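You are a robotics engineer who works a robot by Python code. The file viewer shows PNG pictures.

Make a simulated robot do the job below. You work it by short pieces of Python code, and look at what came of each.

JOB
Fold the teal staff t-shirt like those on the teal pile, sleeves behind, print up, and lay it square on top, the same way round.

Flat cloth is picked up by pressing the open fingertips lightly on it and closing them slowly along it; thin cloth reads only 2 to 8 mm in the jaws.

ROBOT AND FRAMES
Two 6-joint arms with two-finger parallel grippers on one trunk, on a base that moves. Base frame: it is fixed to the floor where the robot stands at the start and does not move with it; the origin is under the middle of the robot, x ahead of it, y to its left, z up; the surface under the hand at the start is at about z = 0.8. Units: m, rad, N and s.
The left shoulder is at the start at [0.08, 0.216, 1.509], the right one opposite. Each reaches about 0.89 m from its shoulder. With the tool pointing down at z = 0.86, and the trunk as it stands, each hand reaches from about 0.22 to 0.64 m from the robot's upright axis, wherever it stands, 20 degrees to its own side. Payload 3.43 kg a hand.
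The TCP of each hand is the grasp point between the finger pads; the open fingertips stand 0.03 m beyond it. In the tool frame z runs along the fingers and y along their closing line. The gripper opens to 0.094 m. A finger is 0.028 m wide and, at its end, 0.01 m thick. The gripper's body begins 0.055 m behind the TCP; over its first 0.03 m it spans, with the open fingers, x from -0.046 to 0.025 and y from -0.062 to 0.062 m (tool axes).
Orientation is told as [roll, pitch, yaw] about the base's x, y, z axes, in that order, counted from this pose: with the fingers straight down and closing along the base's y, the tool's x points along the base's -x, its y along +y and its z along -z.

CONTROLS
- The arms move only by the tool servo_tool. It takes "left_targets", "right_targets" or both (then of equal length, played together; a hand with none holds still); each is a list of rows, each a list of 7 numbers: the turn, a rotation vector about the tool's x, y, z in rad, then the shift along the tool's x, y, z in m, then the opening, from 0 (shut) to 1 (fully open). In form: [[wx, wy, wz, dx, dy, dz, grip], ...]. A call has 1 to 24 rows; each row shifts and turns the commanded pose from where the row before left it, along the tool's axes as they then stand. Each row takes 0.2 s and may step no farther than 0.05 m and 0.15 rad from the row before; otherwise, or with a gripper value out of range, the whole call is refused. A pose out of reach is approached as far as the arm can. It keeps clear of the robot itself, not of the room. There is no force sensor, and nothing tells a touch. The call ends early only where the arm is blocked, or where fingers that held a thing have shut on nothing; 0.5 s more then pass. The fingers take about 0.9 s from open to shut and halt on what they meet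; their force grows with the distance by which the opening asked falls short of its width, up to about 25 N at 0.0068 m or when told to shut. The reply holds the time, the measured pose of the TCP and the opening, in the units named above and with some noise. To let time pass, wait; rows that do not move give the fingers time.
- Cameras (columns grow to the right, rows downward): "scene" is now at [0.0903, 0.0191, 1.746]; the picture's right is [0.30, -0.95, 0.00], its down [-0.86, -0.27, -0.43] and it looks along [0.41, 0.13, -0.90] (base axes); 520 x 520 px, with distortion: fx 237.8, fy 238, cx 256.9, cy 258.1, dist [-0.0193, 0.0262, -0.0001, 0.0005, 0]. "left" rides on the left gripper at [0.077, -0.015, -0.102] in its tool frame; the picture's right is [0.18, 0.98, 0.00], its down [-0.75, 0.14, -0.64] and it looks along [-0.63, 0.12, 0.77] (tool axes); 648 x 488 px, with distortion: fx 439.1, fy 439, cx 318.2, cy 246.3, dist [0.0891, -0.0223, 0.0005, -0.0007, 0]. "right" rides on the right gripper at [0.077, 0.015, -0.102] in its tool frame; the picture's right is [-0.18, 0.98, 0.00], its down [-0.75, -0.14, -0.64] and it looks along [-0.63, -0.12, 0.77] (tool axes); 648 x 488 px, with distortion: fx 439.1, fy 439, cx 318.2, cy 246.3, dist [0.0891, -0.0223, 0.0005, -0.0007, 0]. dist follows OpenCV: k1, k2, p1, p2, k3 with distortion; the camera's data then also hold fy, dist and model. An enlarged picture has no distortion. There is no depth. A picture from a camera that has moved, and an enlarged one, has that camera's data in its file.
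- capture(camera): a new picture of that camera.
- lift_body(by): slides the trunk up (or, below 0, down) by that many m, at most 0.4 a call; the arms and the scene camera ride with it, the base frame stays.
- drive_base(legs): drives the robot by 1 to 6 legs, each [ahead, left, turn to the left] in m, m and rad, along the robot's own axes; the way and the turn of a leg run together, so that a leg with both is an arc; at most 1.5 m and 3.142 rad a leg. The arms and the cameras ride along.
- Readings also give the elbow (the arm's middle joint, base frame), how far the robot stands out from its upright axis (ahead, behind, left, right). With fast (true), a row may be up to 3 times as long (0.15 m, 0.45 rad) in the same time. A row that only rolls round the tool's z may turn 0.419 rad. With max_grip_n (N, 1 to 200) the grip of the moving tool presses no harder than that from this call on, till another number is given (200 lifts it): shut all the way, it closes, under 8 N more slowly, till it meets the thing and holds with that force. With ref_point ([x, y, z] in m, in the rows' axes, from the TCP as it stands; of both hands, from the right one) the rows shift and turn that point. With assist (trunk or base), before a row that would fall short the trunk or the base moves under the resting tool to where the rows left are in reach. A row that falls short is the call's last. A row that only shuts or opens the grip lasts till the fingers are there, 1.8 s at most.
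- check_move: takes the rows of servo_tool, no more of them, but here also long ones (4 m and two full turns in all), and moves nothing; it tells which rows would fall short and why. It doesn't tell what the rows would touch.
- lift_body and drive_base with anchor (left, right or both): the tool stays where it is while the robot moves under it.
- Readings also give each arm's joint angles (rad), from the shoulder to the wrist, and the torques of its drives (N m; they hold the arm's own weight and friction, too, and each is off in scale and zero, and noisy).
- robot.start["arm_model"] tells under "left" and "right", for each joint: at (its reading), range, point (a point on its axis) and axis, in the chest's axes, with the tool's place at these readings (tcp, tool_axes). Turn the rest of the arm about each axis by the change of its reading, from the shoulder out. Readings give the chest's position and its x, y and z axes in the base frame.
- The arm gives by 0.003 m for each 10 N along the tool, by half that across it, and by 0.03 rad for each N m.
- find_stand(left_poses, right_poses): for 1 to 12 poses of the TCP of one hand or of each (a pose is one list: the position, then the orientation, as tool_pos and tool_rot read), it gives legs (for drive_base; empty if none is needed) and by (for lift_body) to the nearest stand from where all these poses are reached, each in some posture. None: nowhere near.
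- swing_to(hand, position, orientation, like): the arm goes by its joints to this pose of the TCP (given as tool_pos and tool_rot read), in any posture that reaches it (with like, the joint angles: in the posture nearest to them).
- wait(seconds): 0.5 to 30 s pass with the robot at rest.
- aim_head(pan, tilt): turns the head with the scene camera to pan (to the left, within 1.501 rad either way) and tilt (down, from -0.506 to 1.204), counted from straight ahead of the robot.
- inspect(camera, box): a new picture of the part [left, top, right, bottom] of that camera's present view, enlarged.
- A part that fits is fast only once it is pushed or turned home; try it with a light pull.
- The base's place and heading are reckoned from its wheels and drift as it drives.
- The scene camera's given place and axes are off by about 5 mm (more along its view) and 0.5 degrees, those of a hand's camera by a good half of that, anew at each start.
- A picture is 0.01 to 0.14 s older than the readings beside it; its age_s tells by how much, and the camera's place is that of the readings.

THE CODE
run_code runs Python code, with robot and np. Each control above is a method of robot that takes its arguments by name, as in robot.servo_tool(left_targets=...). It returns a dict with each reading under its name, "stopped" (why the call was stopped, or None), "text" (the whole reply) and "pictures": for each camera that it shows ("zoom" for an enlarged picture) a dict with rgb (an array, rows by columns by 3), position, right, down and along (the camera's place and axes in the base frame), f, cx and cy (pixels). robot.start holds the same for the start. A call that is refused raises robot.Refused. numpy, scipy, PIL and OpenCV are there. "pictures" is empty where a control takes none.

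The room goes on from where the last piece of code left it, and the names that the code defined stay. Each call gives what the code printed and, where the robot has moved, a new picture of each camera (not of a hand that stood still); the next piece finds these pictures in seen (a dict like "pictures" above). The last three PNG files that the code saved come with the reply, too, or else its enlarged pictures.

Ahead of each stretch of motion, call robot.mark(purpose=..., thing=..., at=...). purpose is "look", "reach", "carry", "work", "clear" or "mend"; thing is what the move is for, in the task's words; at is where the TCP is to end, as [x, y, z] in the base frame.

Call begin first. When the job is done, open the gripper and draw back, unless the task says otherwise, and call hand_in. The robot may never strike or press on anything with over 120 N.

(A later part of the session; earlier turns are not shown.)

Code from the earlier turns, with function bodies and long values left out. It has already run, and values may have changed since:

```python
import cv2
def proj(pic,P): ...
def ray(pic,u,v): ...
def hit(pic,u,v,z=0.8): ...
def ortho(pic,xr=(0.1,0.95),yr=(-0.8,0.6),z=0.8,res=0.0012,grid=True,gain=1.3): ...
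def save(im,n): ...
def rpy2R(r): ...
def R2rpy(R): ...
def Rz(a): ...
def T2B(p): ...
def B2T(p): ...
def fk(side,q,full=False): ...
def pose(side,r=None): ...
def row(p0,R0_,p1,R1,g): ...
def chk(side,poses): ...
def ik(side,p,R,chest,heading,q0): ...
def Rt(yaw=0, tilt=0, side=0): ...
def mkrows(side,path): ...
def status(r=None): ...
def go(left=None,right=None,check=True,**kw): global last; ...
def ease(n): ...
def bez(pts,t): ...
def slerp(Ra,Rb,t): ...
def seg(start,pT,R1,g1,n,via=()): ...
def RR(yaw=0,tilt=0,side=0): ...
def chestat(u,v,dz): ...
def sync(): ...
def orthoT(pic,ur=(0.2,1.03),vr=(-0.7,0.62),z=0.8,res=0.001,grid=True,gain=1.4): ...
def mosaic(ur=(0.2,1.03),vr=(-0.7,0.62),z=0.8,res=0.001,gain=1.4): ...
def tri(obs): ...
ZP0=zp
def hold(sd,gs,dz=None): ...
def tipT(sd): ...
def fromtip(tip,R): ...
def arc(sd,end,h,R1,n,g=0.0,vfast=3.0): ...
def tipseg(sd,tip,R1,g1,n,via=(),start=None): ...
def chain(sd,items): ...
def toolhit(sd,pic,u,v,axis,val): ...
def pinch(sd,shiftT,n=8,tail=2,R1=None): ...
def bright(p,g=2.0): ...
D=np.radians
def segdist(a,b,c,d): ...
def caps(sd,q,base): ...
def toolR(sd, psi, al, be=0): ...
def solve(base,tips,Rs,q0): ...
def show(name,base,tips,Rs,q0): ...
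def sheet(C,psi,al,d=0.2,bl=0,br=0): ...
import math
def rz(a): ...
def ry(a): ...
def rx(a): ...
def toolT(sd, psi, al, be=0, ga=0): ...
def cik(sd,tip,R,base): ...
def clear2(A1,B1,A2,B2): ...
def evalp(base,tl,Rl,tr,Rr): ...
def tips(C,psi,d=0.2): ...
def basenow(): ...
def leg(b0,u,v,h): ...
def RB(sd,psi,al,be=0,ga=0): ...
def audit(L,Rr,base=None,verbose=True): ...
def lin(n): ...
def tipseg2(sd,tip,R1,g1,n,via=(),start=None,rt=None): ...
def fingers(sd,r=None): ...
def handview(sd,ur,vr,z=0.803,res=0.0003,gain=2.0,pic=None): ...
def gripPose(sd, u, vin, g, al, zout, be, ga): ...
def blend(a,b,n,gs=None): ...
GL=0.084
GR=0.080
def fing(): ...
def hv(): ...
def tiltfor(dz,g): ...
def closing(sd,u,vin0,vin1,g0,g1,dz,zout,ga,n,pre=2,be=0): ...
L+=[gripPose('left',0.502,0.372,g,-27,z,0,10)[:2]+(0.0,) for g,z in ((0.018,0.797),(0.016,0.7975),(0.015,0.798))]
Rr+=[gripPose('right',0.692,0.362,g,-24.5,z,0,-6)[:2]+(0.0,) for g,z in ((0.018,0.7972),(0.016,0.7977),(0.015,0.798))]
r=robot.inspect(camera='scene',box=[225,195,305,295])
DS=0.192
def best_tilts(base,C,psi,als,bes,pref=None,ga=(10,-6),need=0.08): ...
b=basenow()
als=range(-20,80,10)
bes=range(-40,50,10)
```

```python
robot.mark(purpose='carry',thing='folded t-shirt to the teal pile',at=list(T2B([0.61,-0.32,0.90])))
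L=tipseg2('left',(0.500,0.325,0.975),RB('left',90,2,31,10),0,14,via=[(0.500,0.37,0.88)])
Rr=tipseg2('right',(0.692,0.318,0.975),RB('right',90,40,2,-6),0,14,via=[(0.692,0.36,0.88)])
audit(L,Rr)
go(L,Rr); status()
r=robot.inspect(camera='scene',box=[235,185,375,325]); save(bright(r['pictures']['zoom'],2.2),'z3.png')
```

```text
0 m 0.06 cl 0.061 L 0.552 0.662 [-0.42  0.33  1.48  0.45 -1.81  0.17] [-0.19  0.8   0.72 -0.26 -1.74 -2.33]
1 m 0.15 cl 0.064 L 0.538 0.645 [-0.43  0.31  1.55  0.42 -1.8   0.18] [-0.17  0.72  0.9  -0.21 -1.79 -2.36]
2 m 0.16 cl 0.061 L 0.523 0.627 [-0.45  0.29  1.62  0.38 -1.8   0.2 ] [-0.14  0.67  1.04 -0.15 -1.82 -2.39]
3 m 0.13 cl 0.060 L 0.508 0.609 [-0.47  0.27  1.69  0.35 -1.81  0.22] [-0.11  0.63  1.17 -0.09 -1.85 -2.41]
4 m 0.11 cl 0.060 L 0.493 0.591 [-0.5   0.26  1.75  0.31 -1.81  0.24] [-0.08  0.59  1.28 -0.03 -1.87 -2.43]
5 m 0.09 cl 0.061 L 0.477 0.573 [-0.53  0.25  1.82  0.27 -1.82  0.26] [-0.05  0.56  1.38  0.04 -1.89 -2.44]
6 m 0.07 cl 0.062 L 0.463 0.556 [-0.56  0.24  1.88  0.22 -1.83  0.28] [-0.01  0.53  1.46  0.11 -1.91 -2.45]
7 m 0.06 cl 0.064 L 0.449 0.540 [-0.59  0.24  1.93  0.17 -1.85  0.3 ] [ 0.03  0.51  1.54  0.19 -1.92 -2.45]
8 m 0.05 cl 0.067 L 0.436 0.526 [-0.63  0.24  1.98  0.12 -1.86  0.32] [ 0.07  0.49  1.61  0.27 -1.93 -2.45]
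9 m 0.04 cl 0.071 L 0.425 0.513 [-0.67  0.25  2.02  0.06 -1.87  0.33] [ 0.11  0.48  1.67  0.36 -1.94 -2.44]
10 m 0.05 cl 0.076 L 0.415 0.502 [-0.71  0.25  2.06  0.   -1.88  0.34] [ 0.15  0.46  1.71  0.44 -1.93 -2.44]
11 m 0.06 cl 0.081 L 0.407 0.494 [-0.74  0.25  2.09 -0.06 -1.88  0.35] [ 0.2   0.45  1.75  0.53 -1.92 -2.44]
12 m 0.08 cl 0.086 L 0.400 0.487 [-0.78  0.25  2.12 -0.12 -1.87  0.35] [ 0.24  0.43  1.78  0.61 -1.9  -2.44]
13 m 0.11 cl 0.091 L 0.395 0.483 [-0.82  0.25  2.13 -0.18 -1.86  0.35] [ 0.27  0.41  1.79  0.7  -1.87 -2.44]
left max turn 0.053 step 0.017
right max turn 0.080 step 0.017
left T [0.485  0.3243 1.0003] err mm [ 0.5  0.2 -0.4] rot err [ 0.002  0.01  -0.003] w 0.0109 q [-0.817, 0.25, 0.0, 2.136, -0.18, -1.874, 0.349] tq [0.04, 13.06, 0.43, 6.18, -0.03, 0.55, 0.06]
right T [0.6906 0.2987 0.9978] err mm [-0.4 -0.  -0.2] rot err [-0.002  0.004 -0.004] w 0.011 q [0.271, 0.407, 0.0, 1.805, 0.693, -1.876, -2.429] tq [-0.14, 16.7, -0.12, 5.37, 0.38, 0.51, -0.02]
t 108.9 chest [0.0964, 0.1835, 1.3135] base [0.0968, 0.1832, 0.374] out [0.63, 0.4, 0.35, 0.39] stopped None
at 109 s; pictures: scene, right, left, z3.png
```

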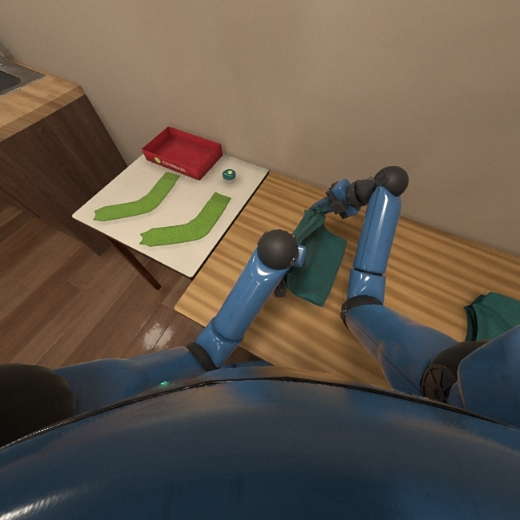

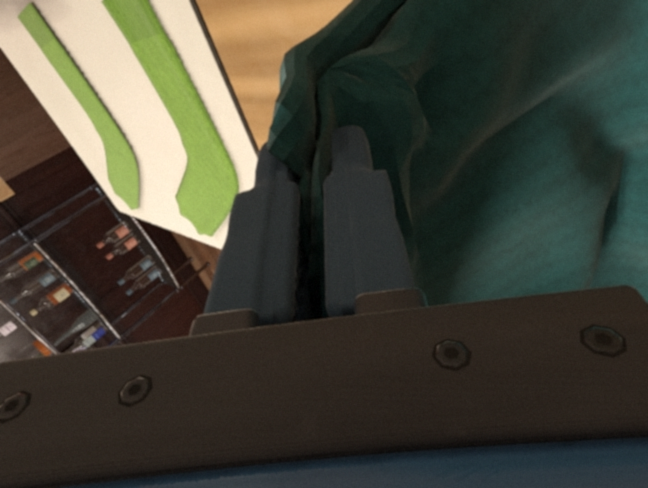

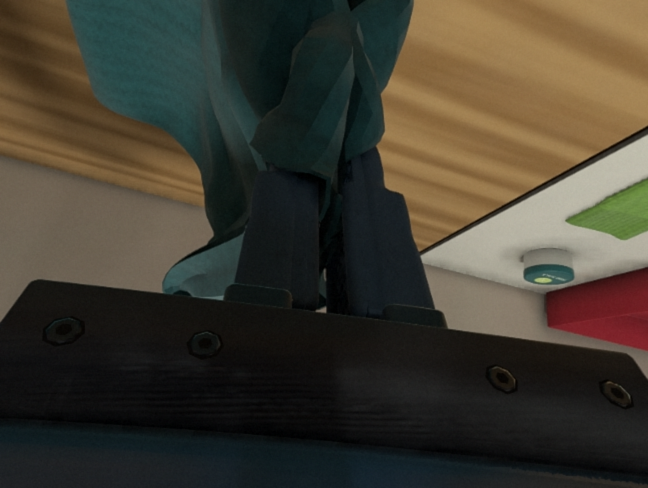

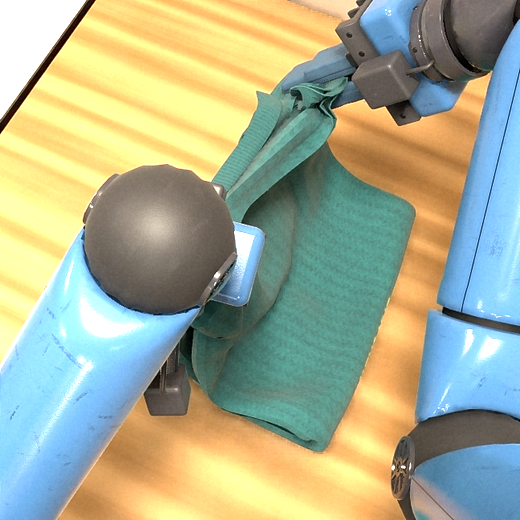

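```python
from scipy.interpolate import PchipInterpolator
def sheetpath(W,n,g=0.0,ds=DS,ts=None):
    # W rows: u,v,z,psi,alL,beL,alR,beR
    W=np.array(W,float); f=PchipInterpolator(np.linspace(0,1,len(W)) if ts is None else ts,W,axis=0); L=[];Rr=[]
    for t in ease(n):
        w=f(t); tl,tr=tips(w[:3],w[3],ds); Rl=RB('left',w[3],w[4],w[5],10); Rr_=RB('right',w[3],w[6],w[7],-6)
        L.append((fromtip(tl,Rl),Rl,g)); Rr.append((fromtip(tr,Rr_),Rr_,g))
    return L,Rr
last=robot.lift_body(by=0.12); sync()
C0=(tipT('left')+tipT('right'))/2; print(C0,basenow())
W=[[*C0,90,2,31,40,2],[0.595,0.36,1.15,70,36,24,48,0],[0.605,0.41,1.17,43,52,6,52,0],[0.625,0.46,1.178,14,48,0,60,0],[0.645,0.51,1.18,-15.6,48,0,55,0]]
L,Rr=sheetpath(W,24); audit(L,Rr)
go(L,Rr); status()
```

```text
[0.59563984 0.32212028 1.09396297] (np.float64(0.06664239558059186), np.float64(0.19674745515833214), np.float64(0.5310796326794897), np.float64(-0.07499999999999996))
0 m 0.09 cl 0.088 L 0.393 0.477 [-0.84  0.26  2.14 -0.24 -1.89  0.29] [ 0.27  0.4   1.82  0.7  -1.86 -2.4 ]
1 m 0.06 cl 0.089 L 0.392 0.471 [-0.85  0.27  2.14 -0.3  -1.92  0.21] [ 0.27  0.4   1.84  0.71 -1.85 -2.36]
2 m 0.04 cl 0.092 L 0.391 0.464 [-0.86  0.29  2.15 -0.37 -1.94  0.11] [ 0.27  0.39  1.87  0.72 -1.84 -2.32]
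3 m 0.03 cl 0.096 L 0.390 0.455 [-0.87  0.3   2.15 -0.44 -1.95  0.01] [ 0.27  0.38  1.91  0.72 -1.83 -2.26]
4 m 0.04 cl 0.101 L 0.388 0.444 [-0.88  0.3   2.16 -0.5  -1.94 -0.11] [ 0.27  0.37  1.95  0.71 -1.81 -2.21]
5 m 0.05 cl 0.107 L 0.385 0.432 [-0.87  0.3   2.17 -0.55 -1.93 -0.22] [ 0.26  0.35  2.    0.69 -1.79 -2.14]
6 m 0.08 cl 0.114 L 0.381 0.419 [-0.86  0.29  2.18 -0.59 -1.9  -0.34] [ 0.25  0.33  2.05  0.66 -1.76 -2.07]
7 m 0.11 cl 0.120 L 0.379 0.404 [-0.84  0.28  2.19 -0.61 -1.87 -0.45] [ 0.23  0.3   2.1   0.61 -1.72 -2.  ]
8 m 0.15 cl 0.117 L 0.380 0.389 [-0.81  0.28  2.19 -0.64 -1.83 -0.56] [ 0.19  0.28  2.15  0.53 -1.69 -1.91]
9 m 0.20 cl 0.108 L 0.382 0.375 [-0.78  0.27  2.18 -0.65 -1.78 -0.66] [ 0.15  0.25  2.2   0.43 -1.66 -1.82]
10 m 0.25 cl 0.100 L 0.384 0.363 [-0.73  0.27  2.17 -0.64 -1.72 -0.76] [ 0.09  0.23  2.25  0.32 -1.62 -1.72]
11 m 0.22 cl 0.094 L 0.384 0.353 [-0.67  0.27  2.17 -0.58 -1.67 -0.86] [ 0.02  0.2   2.28  0.19 -1.59 -1.61]
12 m 0.20 cl 0.090 L 0.386 0.346 [-0.59  0.29  2.17 -0.47 -1.64 -0.96] [-0.05  0.18  2.3   0.05 -1.55 -1.5 ]
13 m 0.19 cl 0.088 L 0.392 0.343 [-0.51  0.32  2.14 -0.36 -1.63 -1.07] [-0.14  0.15  2.31 -0.11 -1.5  -1.38]
14 m 0.19 cl 0.086 L 0.403 0.346 [-0.44  0.35  2.11 -0.24 -1.62 -1.18] [-0.23  0.14  2.31 -0.28 -1.46 -1.26]
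15 m 0.22 cl 0.085 L 0.415 0.354 [-0.37  0.39  2.06 -0.12 -1.61 -1.29] [-0.31  0.15  2.28 -0.44 -1.46 -1.14]
16 m 0.26 cl 0.084 L 0.429 0.366 [-0.31  0.42  2.01 -0.01 -1.59 -1.39] [-0.39  0.18  2.24 -0.59 -1.5  -1.03]
17 m 0.32 cl 0.084 L 0.444 0.381 [-0.25  0.46  1.95  0.1  -1.58 -1.49] [-0.45  0.22  2.18 -0.7  -1.55 -0.94]
18 m 0.35 cl 0.084 L 0.461 0.397 [-0.21  0.49  1.89  0.2  -1.56 -1.58] [-0.5   0.26  2.13 -0.8  -1.61 -0.86]
19 m 0.31 cl 0.077 L 0.478 0.415 [-0.17  0.53  1.82  0.29 -1.55 -1.67] [-0.54  0.31  2.06 -0.87 -1.67 -0.79]
20 m 0.25 cl 0.069 L 0.494 0.431 [-0.14  0.57  1.75  0.36 -1.54 -1.75] [-0.57  0.35  2.   -0.93 -1.73 -0.73]
21 m 0.20 cl 0.062 L 0.510 0.447 [-0.12  0.61  1.68  0.42 -1.54 -1.82] [-0.59  0.4   1.94 -0.97 -1.78 -0.68]
22 m 0.15 cl 0.056 L 0.524 0.462 [-0.1   0.64  1.62  0.47 -1.54 -1.89] [-0.61  0.44  1.88 -0.99 -1.83 -0.63]
23 m 0.11 cl 0.050 L 0.536 0.474 [-0.09  0.67  1.56  0.51 -1.54 -1.94] [-0.61  0.48  1.83 -1.01 -1.87 -0.6 ]
left max turn 0.105 step 0.022
right max turn 0.113 step 0.011
left T [0.649  0.6072 1.2016] err mm [-0.3 -1.3  1.5] rot err [-0.001 -0.004  0.003] w 0.0106 q [-0.089, 0.665, 0.0, 1.573, 0.508, -1.539, -1.936] tq [0.19, 20.84, 0.5, 7.12, 0.45, 1.02, -0.03]
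right T [0.5955 0.4235 1.1985] err mm [-0.  -0.7  1.3] rot err [ 0.003 -0.005  0.006] w 0.0109 q [-0.616, 0.473, 0.0, 1.843, -1.009, -1.866, -0.6] tq [-1.15, 15.95, -0.35, 5.13, -0.61, 0.48, 0.11]
t 117.2 chest [0.0967, 0.1841, 1.4334] base [0.0968, 0.1833, 0.374] out [0.74, 0.4, 0.35, 0.36] stopped None
at 117 s; pictures: scene, right, left
```

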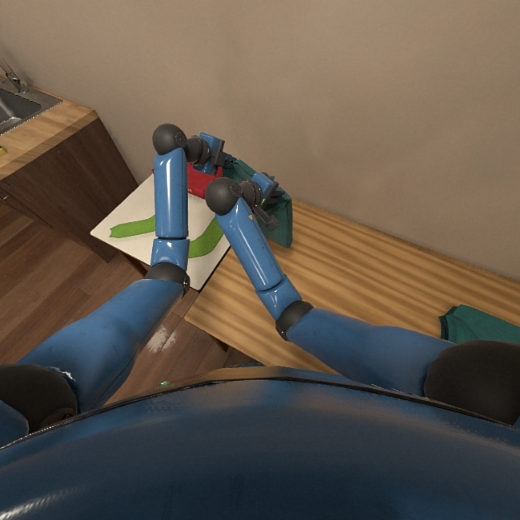

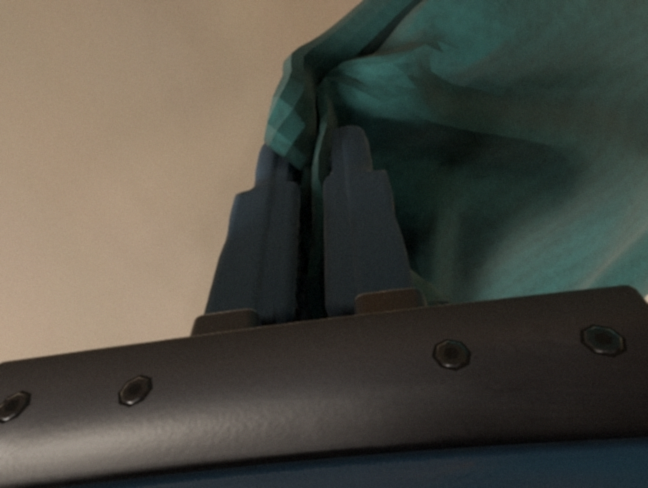

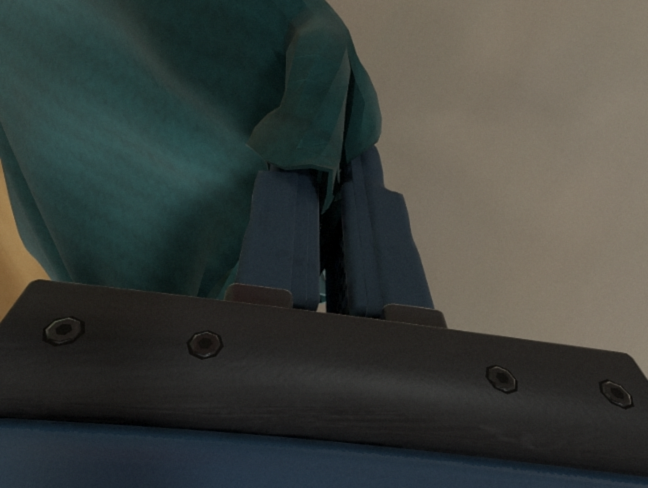

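```python
r=robot.inspect(camera='scene',box=[195,135,315,255]); zp=r['pictures']['zoom']; save(bright(zp,2.2),'z3.png')
def planehit(pic,u,v,C,psi,off=0):
    n=T2B([math.cos(D(psi)),math.sin(D(psi)),0]); d=ray(pic,u,v); t=((T2B(C)+off*n-pic['position'])@n)/(d@n); return B2T(pic['position']+t*d)
C=(tipT('left')+tipT('right'))/2; print(C)
for off in (-0.02,0,0.02): print(off,planehit(seen['scene'],290,247,C,-15.6,off),planehit(seen['scene'],292,200,C,-15.6,off))
```

```text
[0.645 0.51  1.18 ]
-0.02 [0.57713363 0.3413016  1.01198672] [0.5837387  0.36495829 1.21351156]
0 [0.59932532 0.34641169 0.97726723] [0.60627596 0.37130608 1.18933562]
0.02 [0.62151701 0.35152179 0.94254774] [0.62881322 0.37765386 1.16515968]
at 118 s; pictures: z3.png
```

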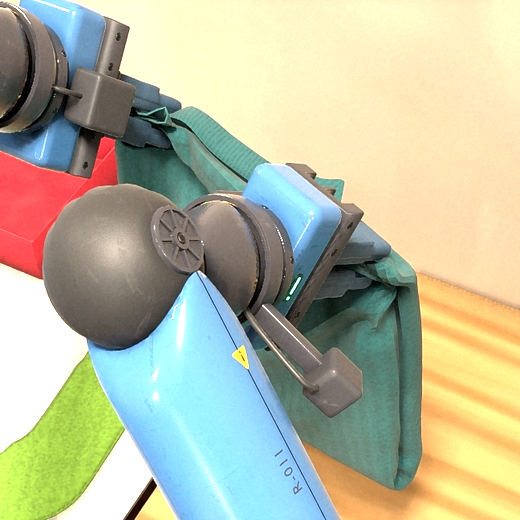

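```python
b=basenow(); mid=(0.062,(b[1]-0.02)/2,(b[2]+D(-44))/2)
legs=[leg(b,*mid),leg(mid,0.066,-0.02,D(-44))]; print(legs)
last=robot.drive_base(legs=legs); sync(); status(); print(basenow(),tipT('left'),tipT('right'))
o,zs=mosaic((0.2,1.03),(-0.75,0.2)); save(o,'o1.png')
```

```text
[[-0.027311106130688947, -0.10708709805491129, -0.6495122517784973], [0.0510245155471447, -0.09799814757084807, -0.6495122517784973]]
left T [ 0.6063 -0.4846  1.2015] err mm [0. 0. 0.] rot err [0. 0. 0.] w 0.0106 q [-0.087, 0.665, 0.0, 1.573, 0.508, -1.538, -1.936] tq [-0.27, 21.01, 0.46, 7.28, 0.57, 0.94, -0.05]
right T [ 0.4151 -0.4776  1.1982] err mm [0. 0. 0.] rot err [0. 0. 0.] w 0.0108 q [-0.616, 0.476, 0.0, 1.838, -1.011, -1.871, -0.597] tq [-0.02, 17.23, -0.07, 5.06, -0.75, 0.46, -0.01]
t 122.1 chest [0.0614, -0.0311, 1.4333] base [0.0578, -0.0303, -0.946] out [0.74, 0.4, 0.32, 0.35] stopped None
(np.float64(0.06550917597529264), np.float64(-0.021112031239038608), np.float64(-0.7889203673205103), np.float64(-0.07509999999999994)) [ 0.60580548 -0.50703263  1.18155925] [ 0.41456717 -0.50222045  1.18101054]
at 123 s; pictures: scene, right, left, o1.png
```

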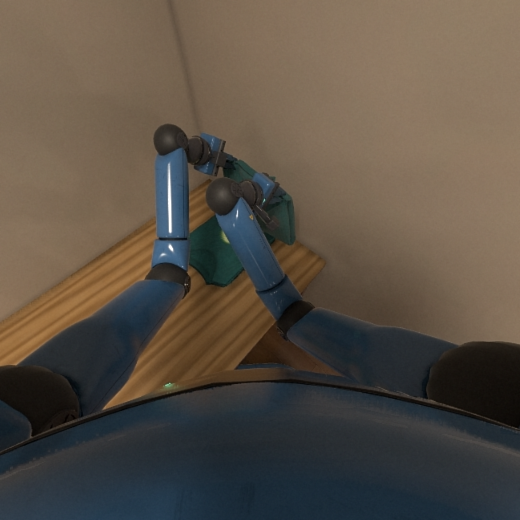

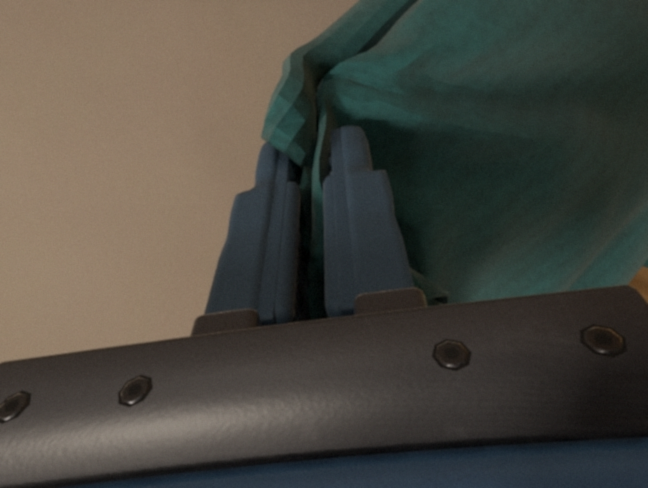

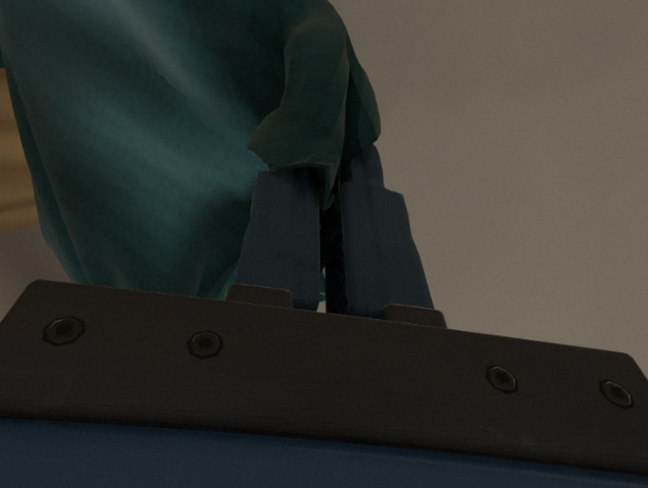

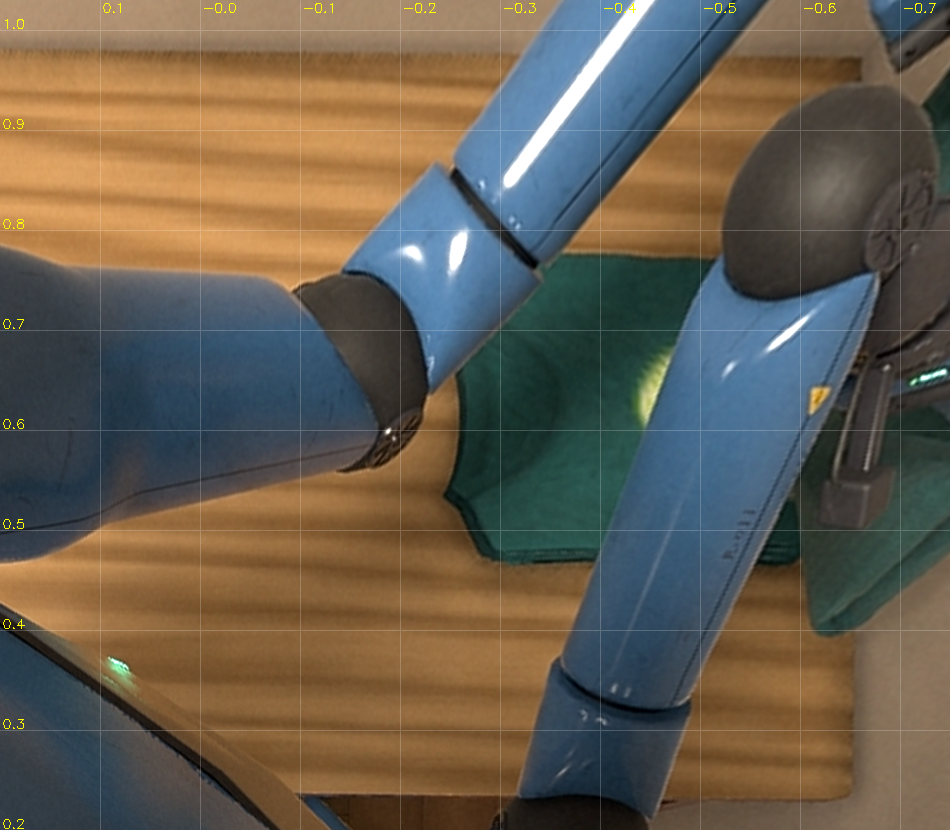

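```python
def twopath(W,n,ts=None,g=None):
    # W rows: left tip(3), right tip(3), alL,beL,alR,beR, psi
    W=np.array(W,float); f=PchipInterpolator(np.linspace(0,1,len(W)) if ts is None else ts,W,axis=0); L=[];Rr=[]
    for i,t in enumerate(ease(n)):
        w=f(t); Rl=RB('left',w[10],w[6],w[7],10); Rr_=RB('right',w[10],w[8],w[9],-6); gi=0.0 if g is None else g[i]
        L.append((fromtip(w[0:3],Rl),Rl,gi)); Rr.append((fromtip(w[3:6],Rr_),Rr_,gi))
    return L,Rr
a=tipT('left'); c=tipT('right')
W1=[[*a,*c,48,0,55,0,-91.2],[0.675,-0.54,1.172,0.483,-0.54,1.163,53,-4,50,0,-90.5],[0.700,-0.558,1.135,0.508,-0.558,1.121,55,-6,47,0,-90]]
L,Rr=twopath(W1,10); audit(L[-1:],Rr[-1:])
go(L,Rr); status()
r=robot.inspect(camera='scene',box=[150,140,330,320]); zp=r['pictures']['zoom']; save(bright(zp,2.2),'z3.png')
```

```text
0 m 0.16 cl 0.047 L 0.618 0.582 [-0.04  0.79  1.1   0.56 -1.09 -2.13] [-0.51  0.69  1.33 -0.78 -1.68 -0.41]
left max turn 0.168 step 0.114
right max turn 0.142 step 0.124
left T [ 0.6952 -0.5349  1.1522] err mm [-1.6 -1.4  0.1] rot err [ 0.003 -0.004 -0.001] w 0.0106 q [-0.04, 0.784, 0.0, 1.115, 0.552, -1.103, -2.124] tq [0.27, 24.2, 0.71, 8.06, 0.6, 1.09, 0.0]
right T [ 0.5071 -0.5378  1.1415] err mm [-0.9 -1.7  0. ] rot err [-0.002 -0.    -0.   ] w 0.0108 q [-0.511, 0.693, 0.0, 1.321, -0.785, -1.679, -0.405] tq [-0.21, 22.01, 0.15, 6.33, -0.6, 0.24, -0.03]
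t 127.8 chest [0.0597, -0.0326, 1.4333] base [0.0575, -0.0306, -0.946] out [0.84, 0.4, 0.32, 0.35] stopped None
at 128 s; pictures: scene, right, left, z3.png
```

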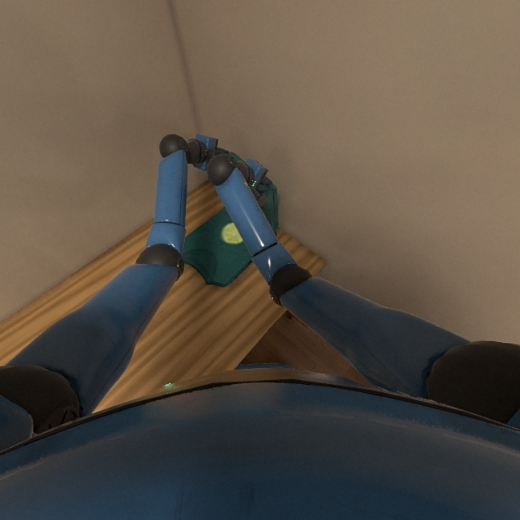

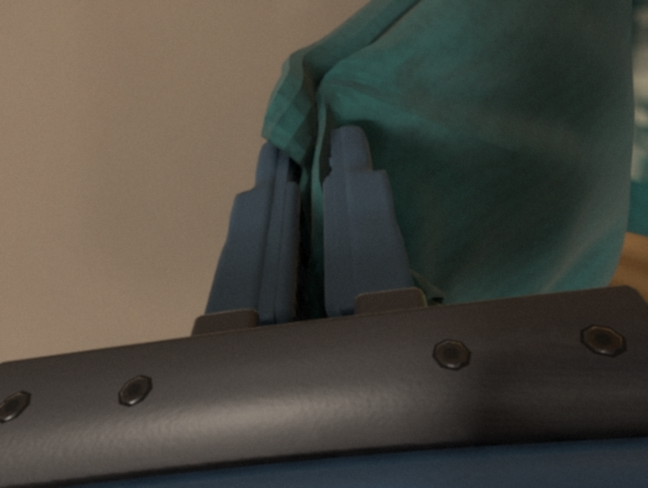

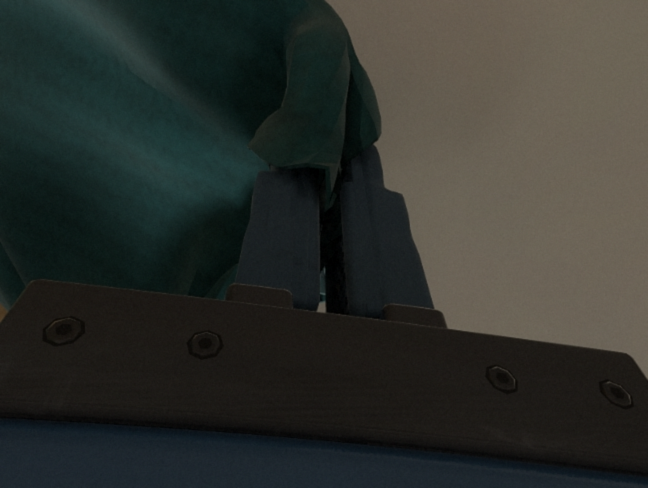

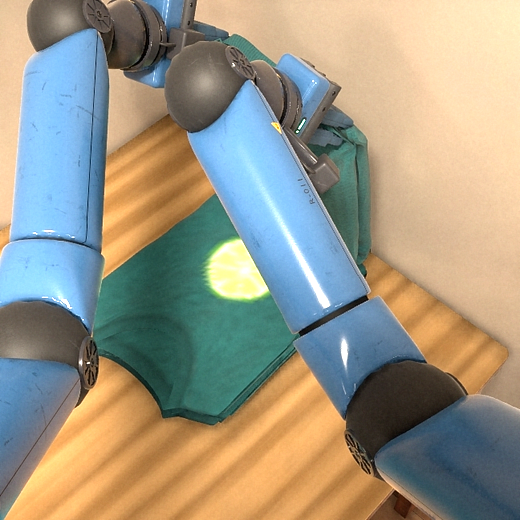

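```python
o,zs=mosaic((0.40,0.82),(-0.70,-0.18),z=0.85,res=0.0005,gain=2.0); save(o,'o1.png')
print('lime now',B2T(hit(zp,239,269,0.85)))
for z in (0.86,0.87,0.88,0.89): print(z,B2T(hit(zp,366,258,z)),B2T(hit(seen['right'],628,200,z)),B2T(hit(seen['right'],632,30,z)),B2T(hit(seen['right'],608,280,z)))
save(orthoT(ZP0[0],(0.40,0.82),(-0.70,-0.18),z=0.85,res=0.0005,gain=2.0)//2+orthoT(ZP0[-1],(0.40,0.82),(-0.70,-0.18),z=0.85,res=0.0005,gain=2.0)//2,'o2.png')
```

```text
lime now [ 0.60301008 -0.46970198  0.85      ]
0.86 [ 0.47155703 -0.60395236  0.86      ] [ 0.6978142  -0.54565795  0.86      ] [ 0.56794255 -0.56084129  0.86      ] [ 0.79265174 -0.55017304  0.86      ]
0.87 [ 0.46737648 -0.59771388  0.87      ] [ 0.68986239 -0.54269544  0.87      ] [ 0.56387563 -0.5574246   0.87      ] [ 0.78186303 -0.54707547  0.87      ]
0.88 [ 0.46319593 -0.59147541  0.88      ] [ 0.68191059 -0.53973293  0.88      ] [ 0.55980871 -0.55400791  0.88      ] [ 0.77107433 -0.54397789  0.88      ]
0.89 [ 0.45901538 -0.58523694  0.89      ] [ 0.67395879 -0.53677042  0.89      ] [ 0.55574179 -0.55059121  0.89      ] [ 0.76028563 -0.54088032  0.89      ]
at 128 s; pictures: o1.png, o2.png
```

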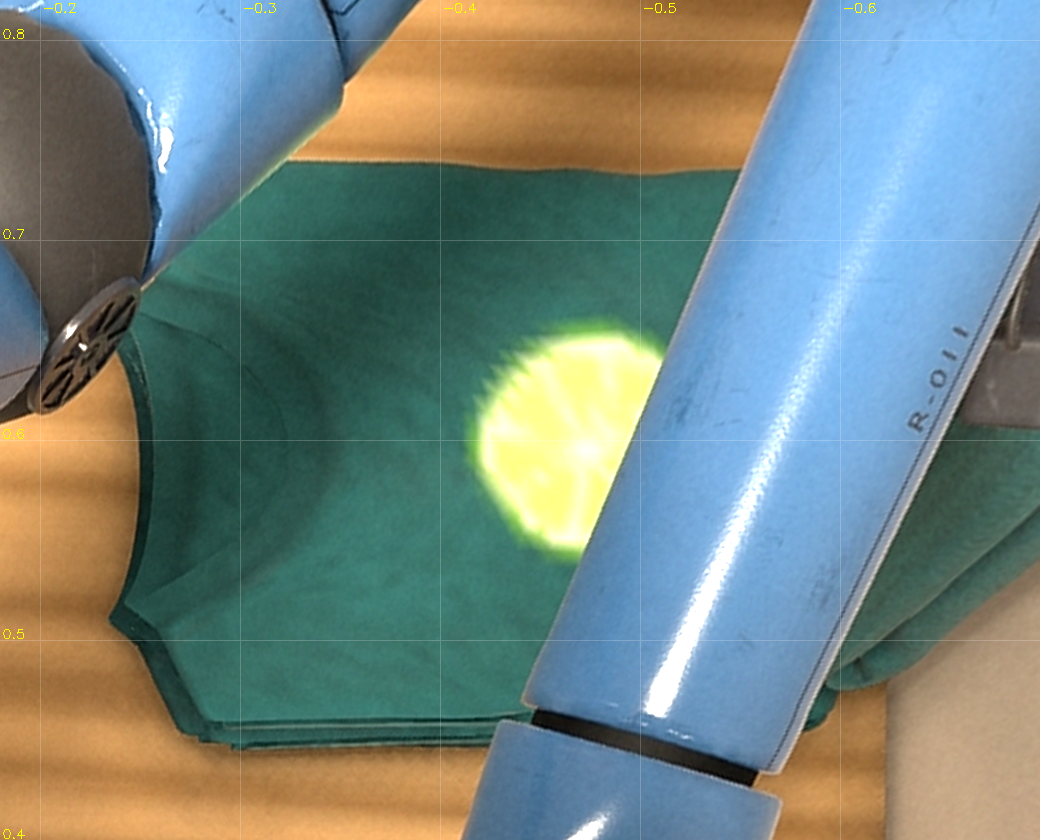

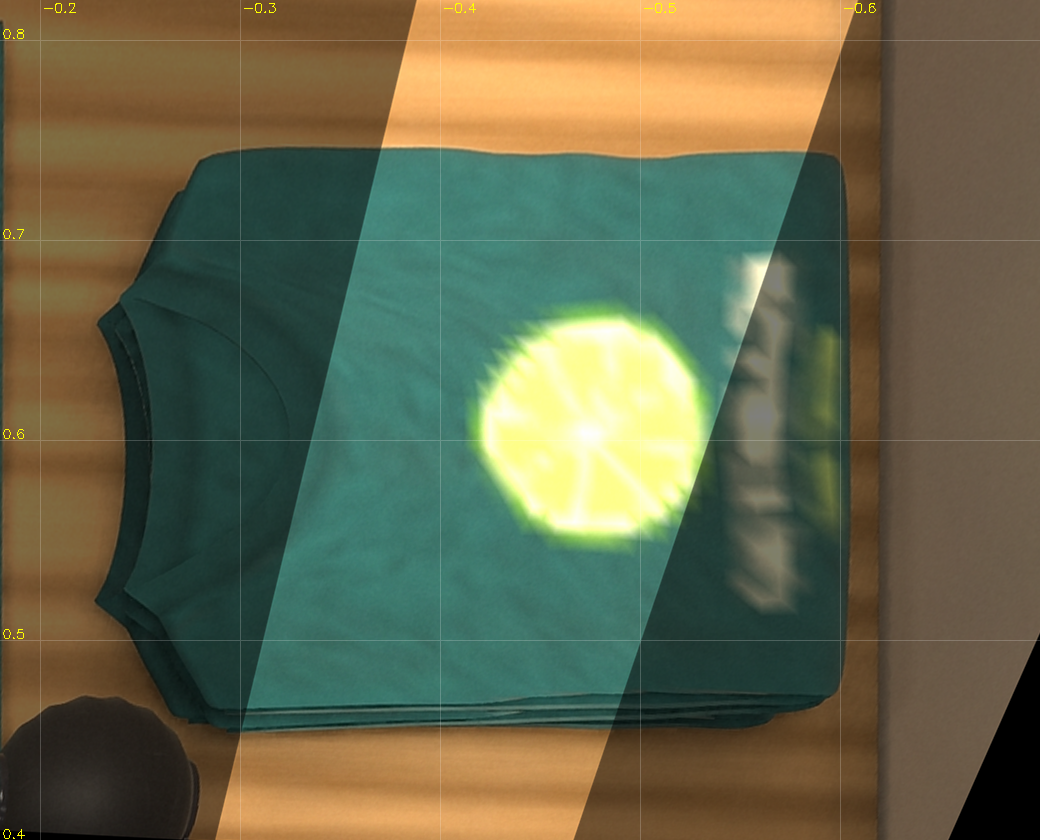

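```python
a=tipT('left'); c=tipT('right')
W2=[[*a,*c,55,-6,47,0,-90],[0.698,-0.546,1.102,0.506,-0.548,1.089,53,-5,45,0,-90],[0.697,-0.438,1.008,0.505,-0.446,0.998,46,-2,40,0,-90],[0.697,-0.340,0.893,0.505,-0.353,0.891,44,0,36,0,-90]]
L,Rr=twopath(W2,20,ts=[0,0.12,0.56,1]); audit(L[::4]+L[-1:],Rr[::4]+Rr[-1:])
go(L,Rr); status()
o,zs=mosaic((0.40,0.82),(-0.70,-0.18),z=0.865,res=0.0005,gain=2.0); save(o,'o1.png')
```

```text
0 m 0.16 cl 0.048 L 0.619 0.584 [-0.04  0.78  1.1   0.56 -1.09 -2.14] [-0.51  0.68  1.32 -0.78 -1.68 -0.39]
1 m 0.18 cl 0.050 L 0.620 0.589 [-0.01  0.73  1.09  0.58 -1.11 -2.19] [-0.53  0.64  1.29 -0.74 -1.66 -0.32]
2 m 0.16 cl 0.047 L 0.604 0.593 [ 0.06  0.61  1.2   0.58 -1.21 -2.26] [-0.62  0.58  1.26 -0.71 -1.67 -0.2 ]
3 m 0.14 cl 0.042 L 0.599 0.608 [ 0.14  0.49  1.23  0.63 -1.23 -2.38] [-0.72  0.55  1.17 -0.68 -1.64 -0.04]
4 m 0.12 cl 0.038 L 0.608 0.630 [ 0.22  0.42  1.17  0.68 -1.2  -2.52] [-0.79  0.55  1.02 -0.64 -1.57  0.1 ]
5 m 0.11 cl 0.036 L 0.616 0.643 [ 0.26  0.4   1.12  0.71 -1.17 -2.6 ] [-0.82  0.56  0.91 -0.63 -1.51  0.18]
left max turn 0.079 step 0.084
right max turn 0.047 step 0.080
left T [ 0.6956 -0.3187  0.9159] err mm [-1.4  0.5  1.3] rot err [ 0.001 -0.004  0.003] w 0.0106 q [0.26, 0.394, 0.0, 1.138, 0.702, -1.176, -2.592] tq [-0.35, 17.48, 0.45, 7.26, 0.41, 0.43, 0.09]
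right T [ 0.504  -0.3372  0.9165] err mm [-1.  -1.8  1.2] rot err [ 0.002 -0.005 -0.002] w 0.0108 q [-0.819, 0.56, 0.0, 0.929, -0.627, -1.515, 0.178] tq [0.21, 18.42, -0.49, 5.7, -0.31, -0.11, -0.08]
t 132.2 chest [0.0596, -0.032, 1.4333] base [0.0575, -0.0306, -0.946] out [0.69, 0.4, 0.41, 0.35] stopped None
at 133 s; pictures: scene, right, left, o1.png
```

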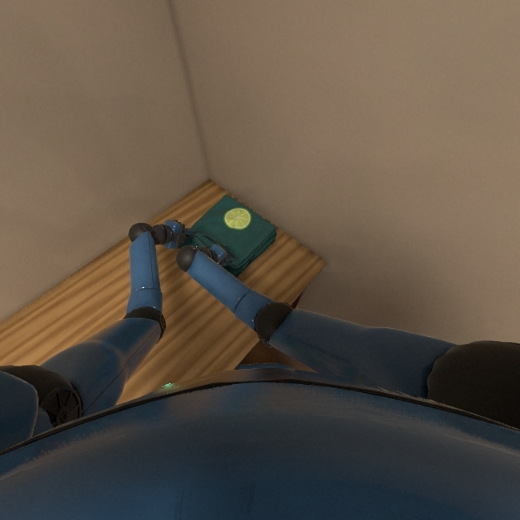

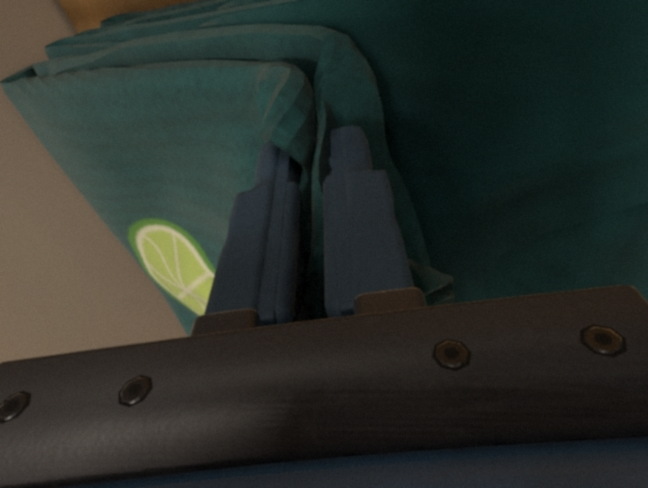

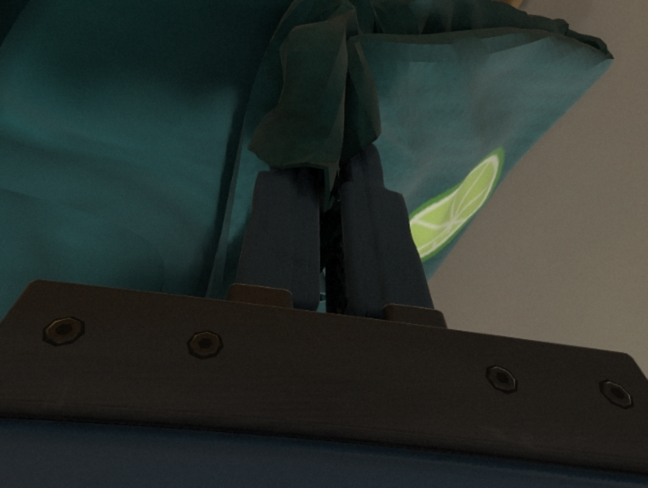

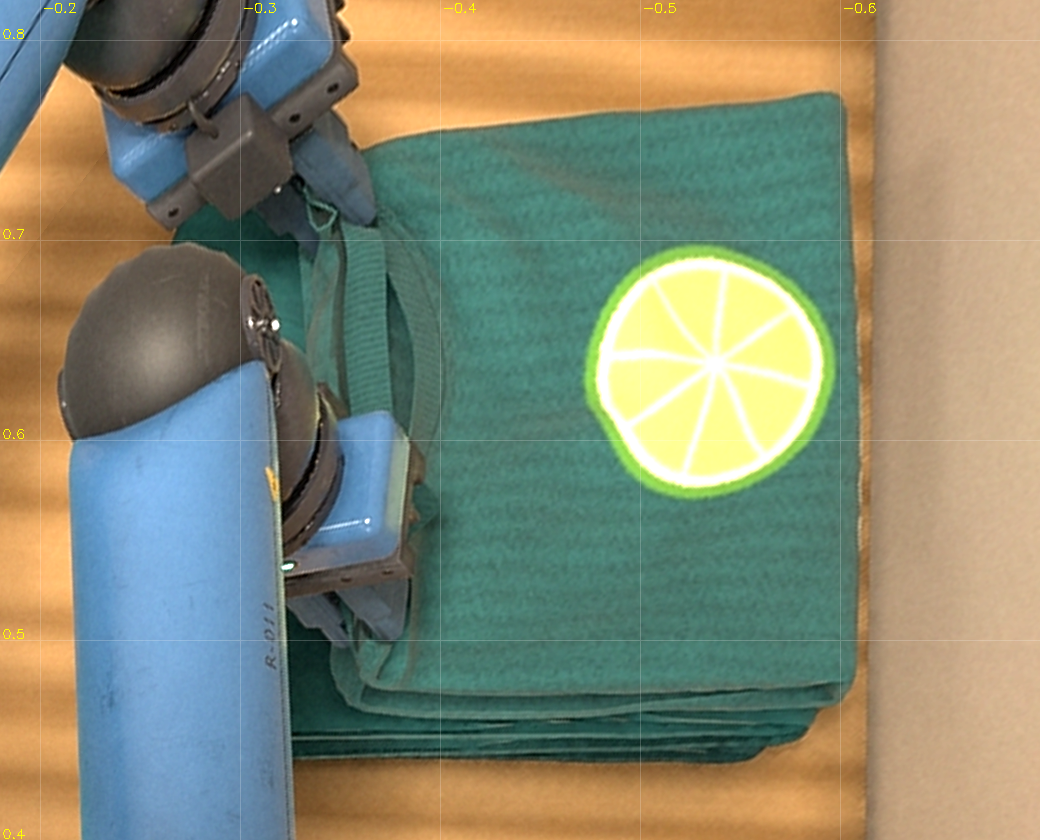

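```python
S5=dict(seen)
r=robot.inspect(camera='scene',box=[185,185,285,285]); zq=r['pictures']['zoom']; save(cv2.resize(bright(zq,2.4),None,fx=1.8,fy=1.8,interpolation=cv2.INTER_CUBIC),'z1.png')
r=robot.inspect(camera='right',box=[0,0,400,300]); zr=r['pictures']['zoom']; save(bright(zr,2.6),'z2.png')
r=robot.inspect(camera='left',box=[280,0,648,277]); zl=r['pictures']['zoom']; save(bright(zl,3.0),'z3.png')
def topx(u,v,z=0.865): return proj(S5['scene'],T2B([u,v,z]))
print('near corner',tri([(S5['right'],3,80),(S5['scene'],*topx(0.477,-0.605))]))
print('far corner',tri([(S5['left'],612,58),(S5['scene'],*topx(0.772,-0.60))]))
print('lime',tri([(S5['left'],452,222),(S5['right'],181,279),(S5['scene'],*topx(0.637,-0.537))]))
```

```text
near corner (array([ 0.47001406, -0.59352605,  0.88352879]), [array([-0.6, -1.7]), array([-0.1, -0.1])])
far corner (array([ 0.74668018, -0.57948166,  0.89945556]), [array([-3.4,  1. ]), array([-0.2, -0.3])])
lime (array([ 0.62003434, -0.52556433,  0.89178137]), [array([-3.9,  0.5]), array([1.9, 3.4]), array([ 0.6, -0.4])])
at 137 s; pictures: z1.png, z2.png, z3.png
```

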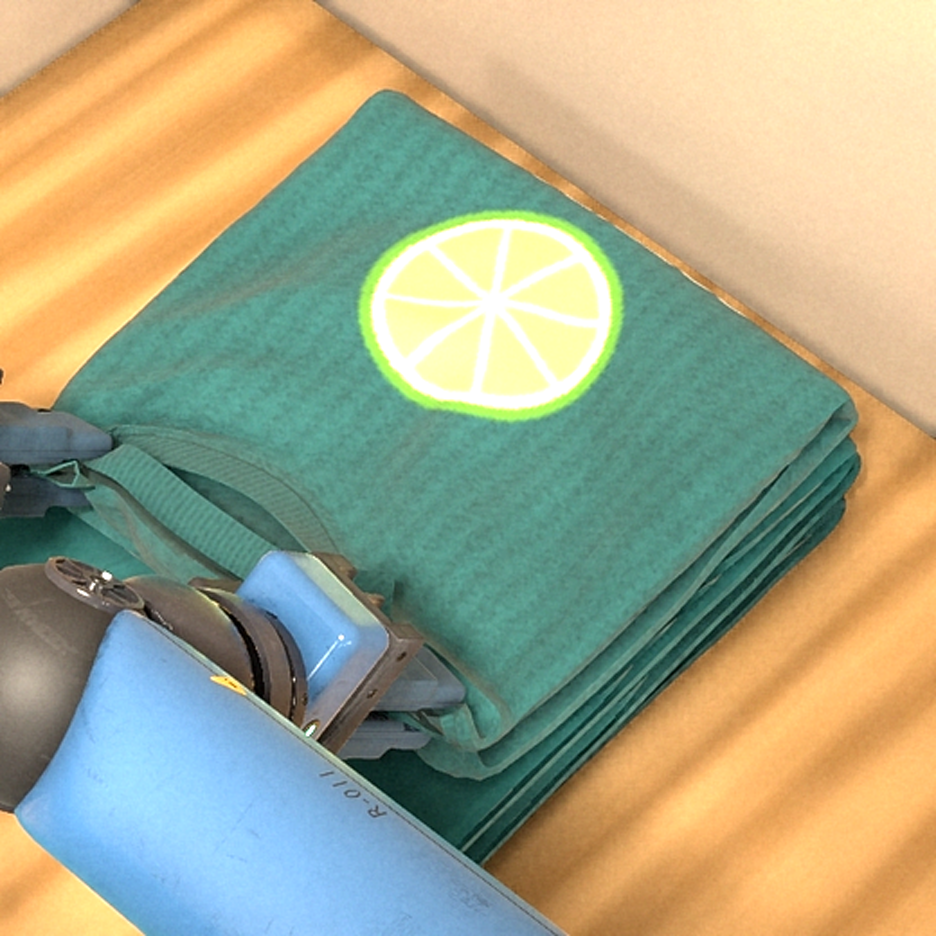

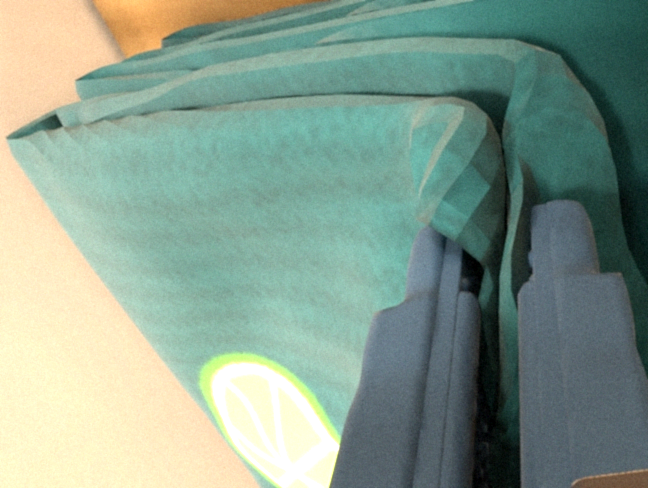

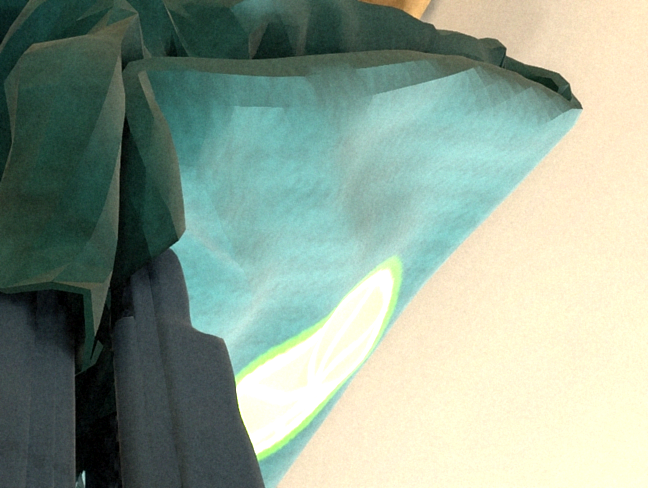

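```python
robot.mark(purpose='mend',thing='re-lay the t-shirt on the pile so that its print half can be drawn out',at=list(T2B([0.60,-0.365,0.905])))
a=tipT('left'); c=tipT('right')
W3=[[*a,*c,44,0,36,0,-90],[0.696,-0.445,1.008,0.504,-0.453,0.998,46,-2,40,0,-90],[0.692,-0.555,1.122,0.500,-0.557,1.110,54,-6,46,0,-90],[0.690,-0.594,1.135,0.498,-0.594,1.123,56,-8,48,0,-90]]
L,Rr=twopath(W3,16,ts=[0,0.38,0.8,1]); audit(L[-1:],Rr[-1:])
go(L,Rr); status()
r=robot.inspect(camera='scene',box=[150,140,330,320]); zp=r['pictures']['zoom']; save(bright(zp,2.2),'z3.png')
```

```text
0 m 0.15 cl 0.045 L 0.633 0.584 [-0.1   0.84  1.    0.51 -0.98 -2.1 ] [-0.45  0.69  1.32 -0.78 -1.63 -0.44]
left max turn 0.252 step 0.345
right max turn 0.209 step 0.328
left T [ 0.6838 -0.5701  1.1521] err mm [-2.  -0.8  0.5] rot err [ 0.002 -0.004 -0.   ] w 0.0106 q [-0.101, 0.829, 0.0, 1.018, 0.504, -0.99, -2.089] tq [0.13, 24.77, 0.63, 8.3, 0.5, 1.26, 0.01]
right T [ 0.4969 -0.5731  1.1435] err mm [-1.1 -1.4  0.4] rot err [0.004 0.002 0.003] w 0.0108 q [-0.449, 0.695, 0.0, 1.319, -0.775, -1.634, -0.45] tq [-0.22, 21.69, -0.19, 5.8, -0.67, 0.21, -0.02]
t 141.1 chest [0.0597, -0.0328, 1.4333] base [0.0575, -0.0306, -0.946] out [0.86, 0.4, 0.32, 0.35] stopped None
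at 141 s; pictures: scene, right, left, z3.png
```

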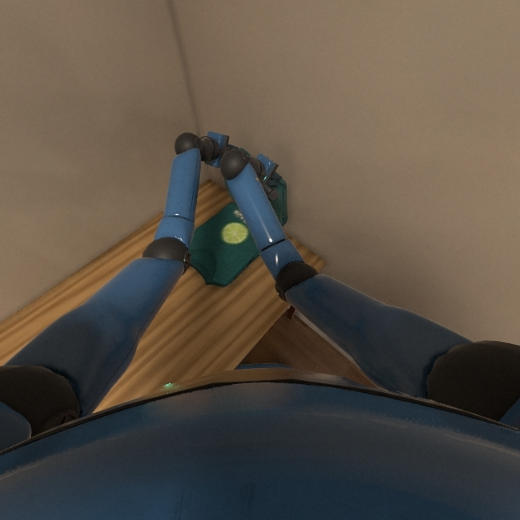

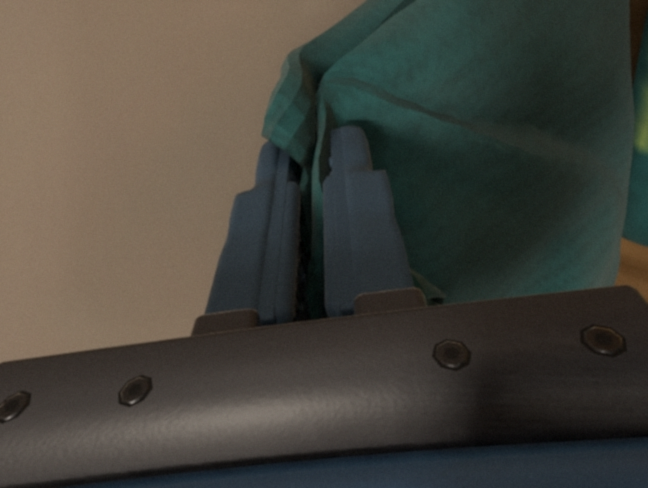

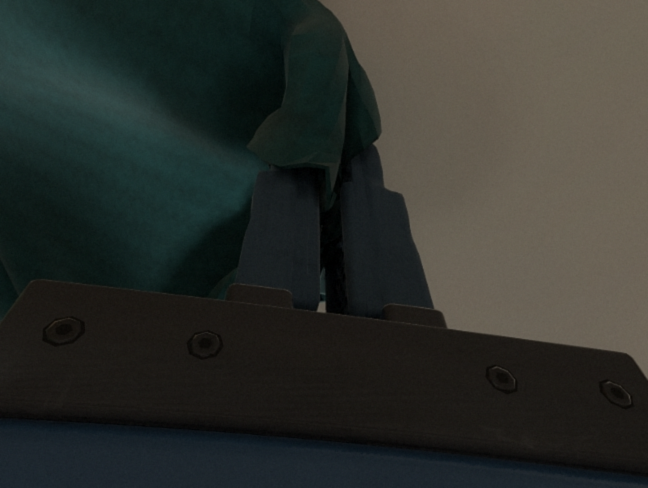

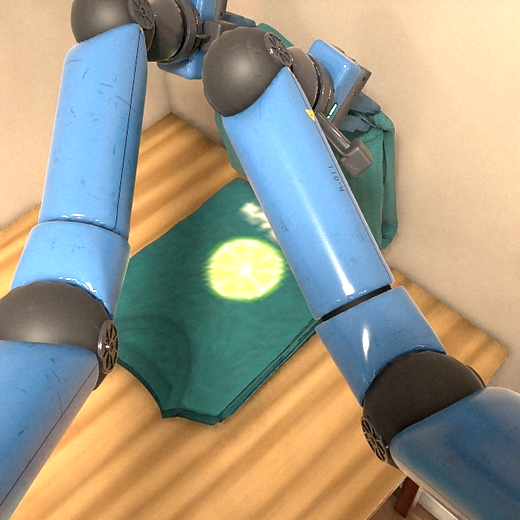

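```python
a=tipT('left'); c=tipT('right')
W2=[[*a,*c,56,-8,48,0,-90],[0.691,-0.584,1.102,0.499,-0.586,1.089,53,-5,45,0,-90],[0.695,-0.477,1.008,0.503,-0.485,0.998,46,-2,40,0,-90],[0.698,-0.378,0.884,0.506,-0.390,0.882,44,0,38,0,-90]]
L,Rr=twopath(W2,18,ts=[0,0.12,0.56,1]); audit(L[-1:],Rr[-1:])
go(L,Rr); status()
def look(z=0.885):
    o,zs=mosaic((0.40,0.82),(-0.70,-0.18),z=z,res=0.0005,gain=2.0); save(o,'o1.png')
    r=robot.inspect(camera='scene',box=[180,185,290,295]); zq=r['pictures']['zoom']; save(cv2.resize(bright(zq,2.4),None,fx=1.8,fy=1.8,interpolation=cv2.INTER_CUBIC),'z1.png')
look()
```

```text
0 m 0.12 cl 0.040 L 0.638 0.652 [ 0.19  0.49  0.95  0.71 -1.07 -2.61] [-0.76  0.58  0.84 -0.67 -1.44  0.18]
left max turn 0.252 step 0.325
right max turn 0.175 step 0.311
left T [ 0.6965 -0.3571  0.9066] err mm [-1.5  0.   1. ] rot err [ 0.002 -0.008 -0.003] w 0.0106 q [0.195, 0.48, 0.0, 0.972, 0.705, -1.077, -2.599] tq [0.28, 18.07, 0.44, 7.04, 0.46, 0.42, 0.07]
right T [ 0.506  -0.3724  0.9063] err mm [-0.  -0.9  0.7] rot err [-0.003 -0.     0.003] w 0.0108 q [-0.764, 0.586, 0.0, 0.833, -0.672, -1.435, 0.175] tq [-0.04, 19.19, -0.12, 5.3, -0.33, -0.06, 0.01]
t 146.1 chest [0.0593, -0.032, 1.4333] base [0.0575, -0.0306, -0.946] out [0.72, 0.4, 0.38, 0.35] stopped None
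at 147 s; pictures: scene, right, left, o1.png, z1.png
```

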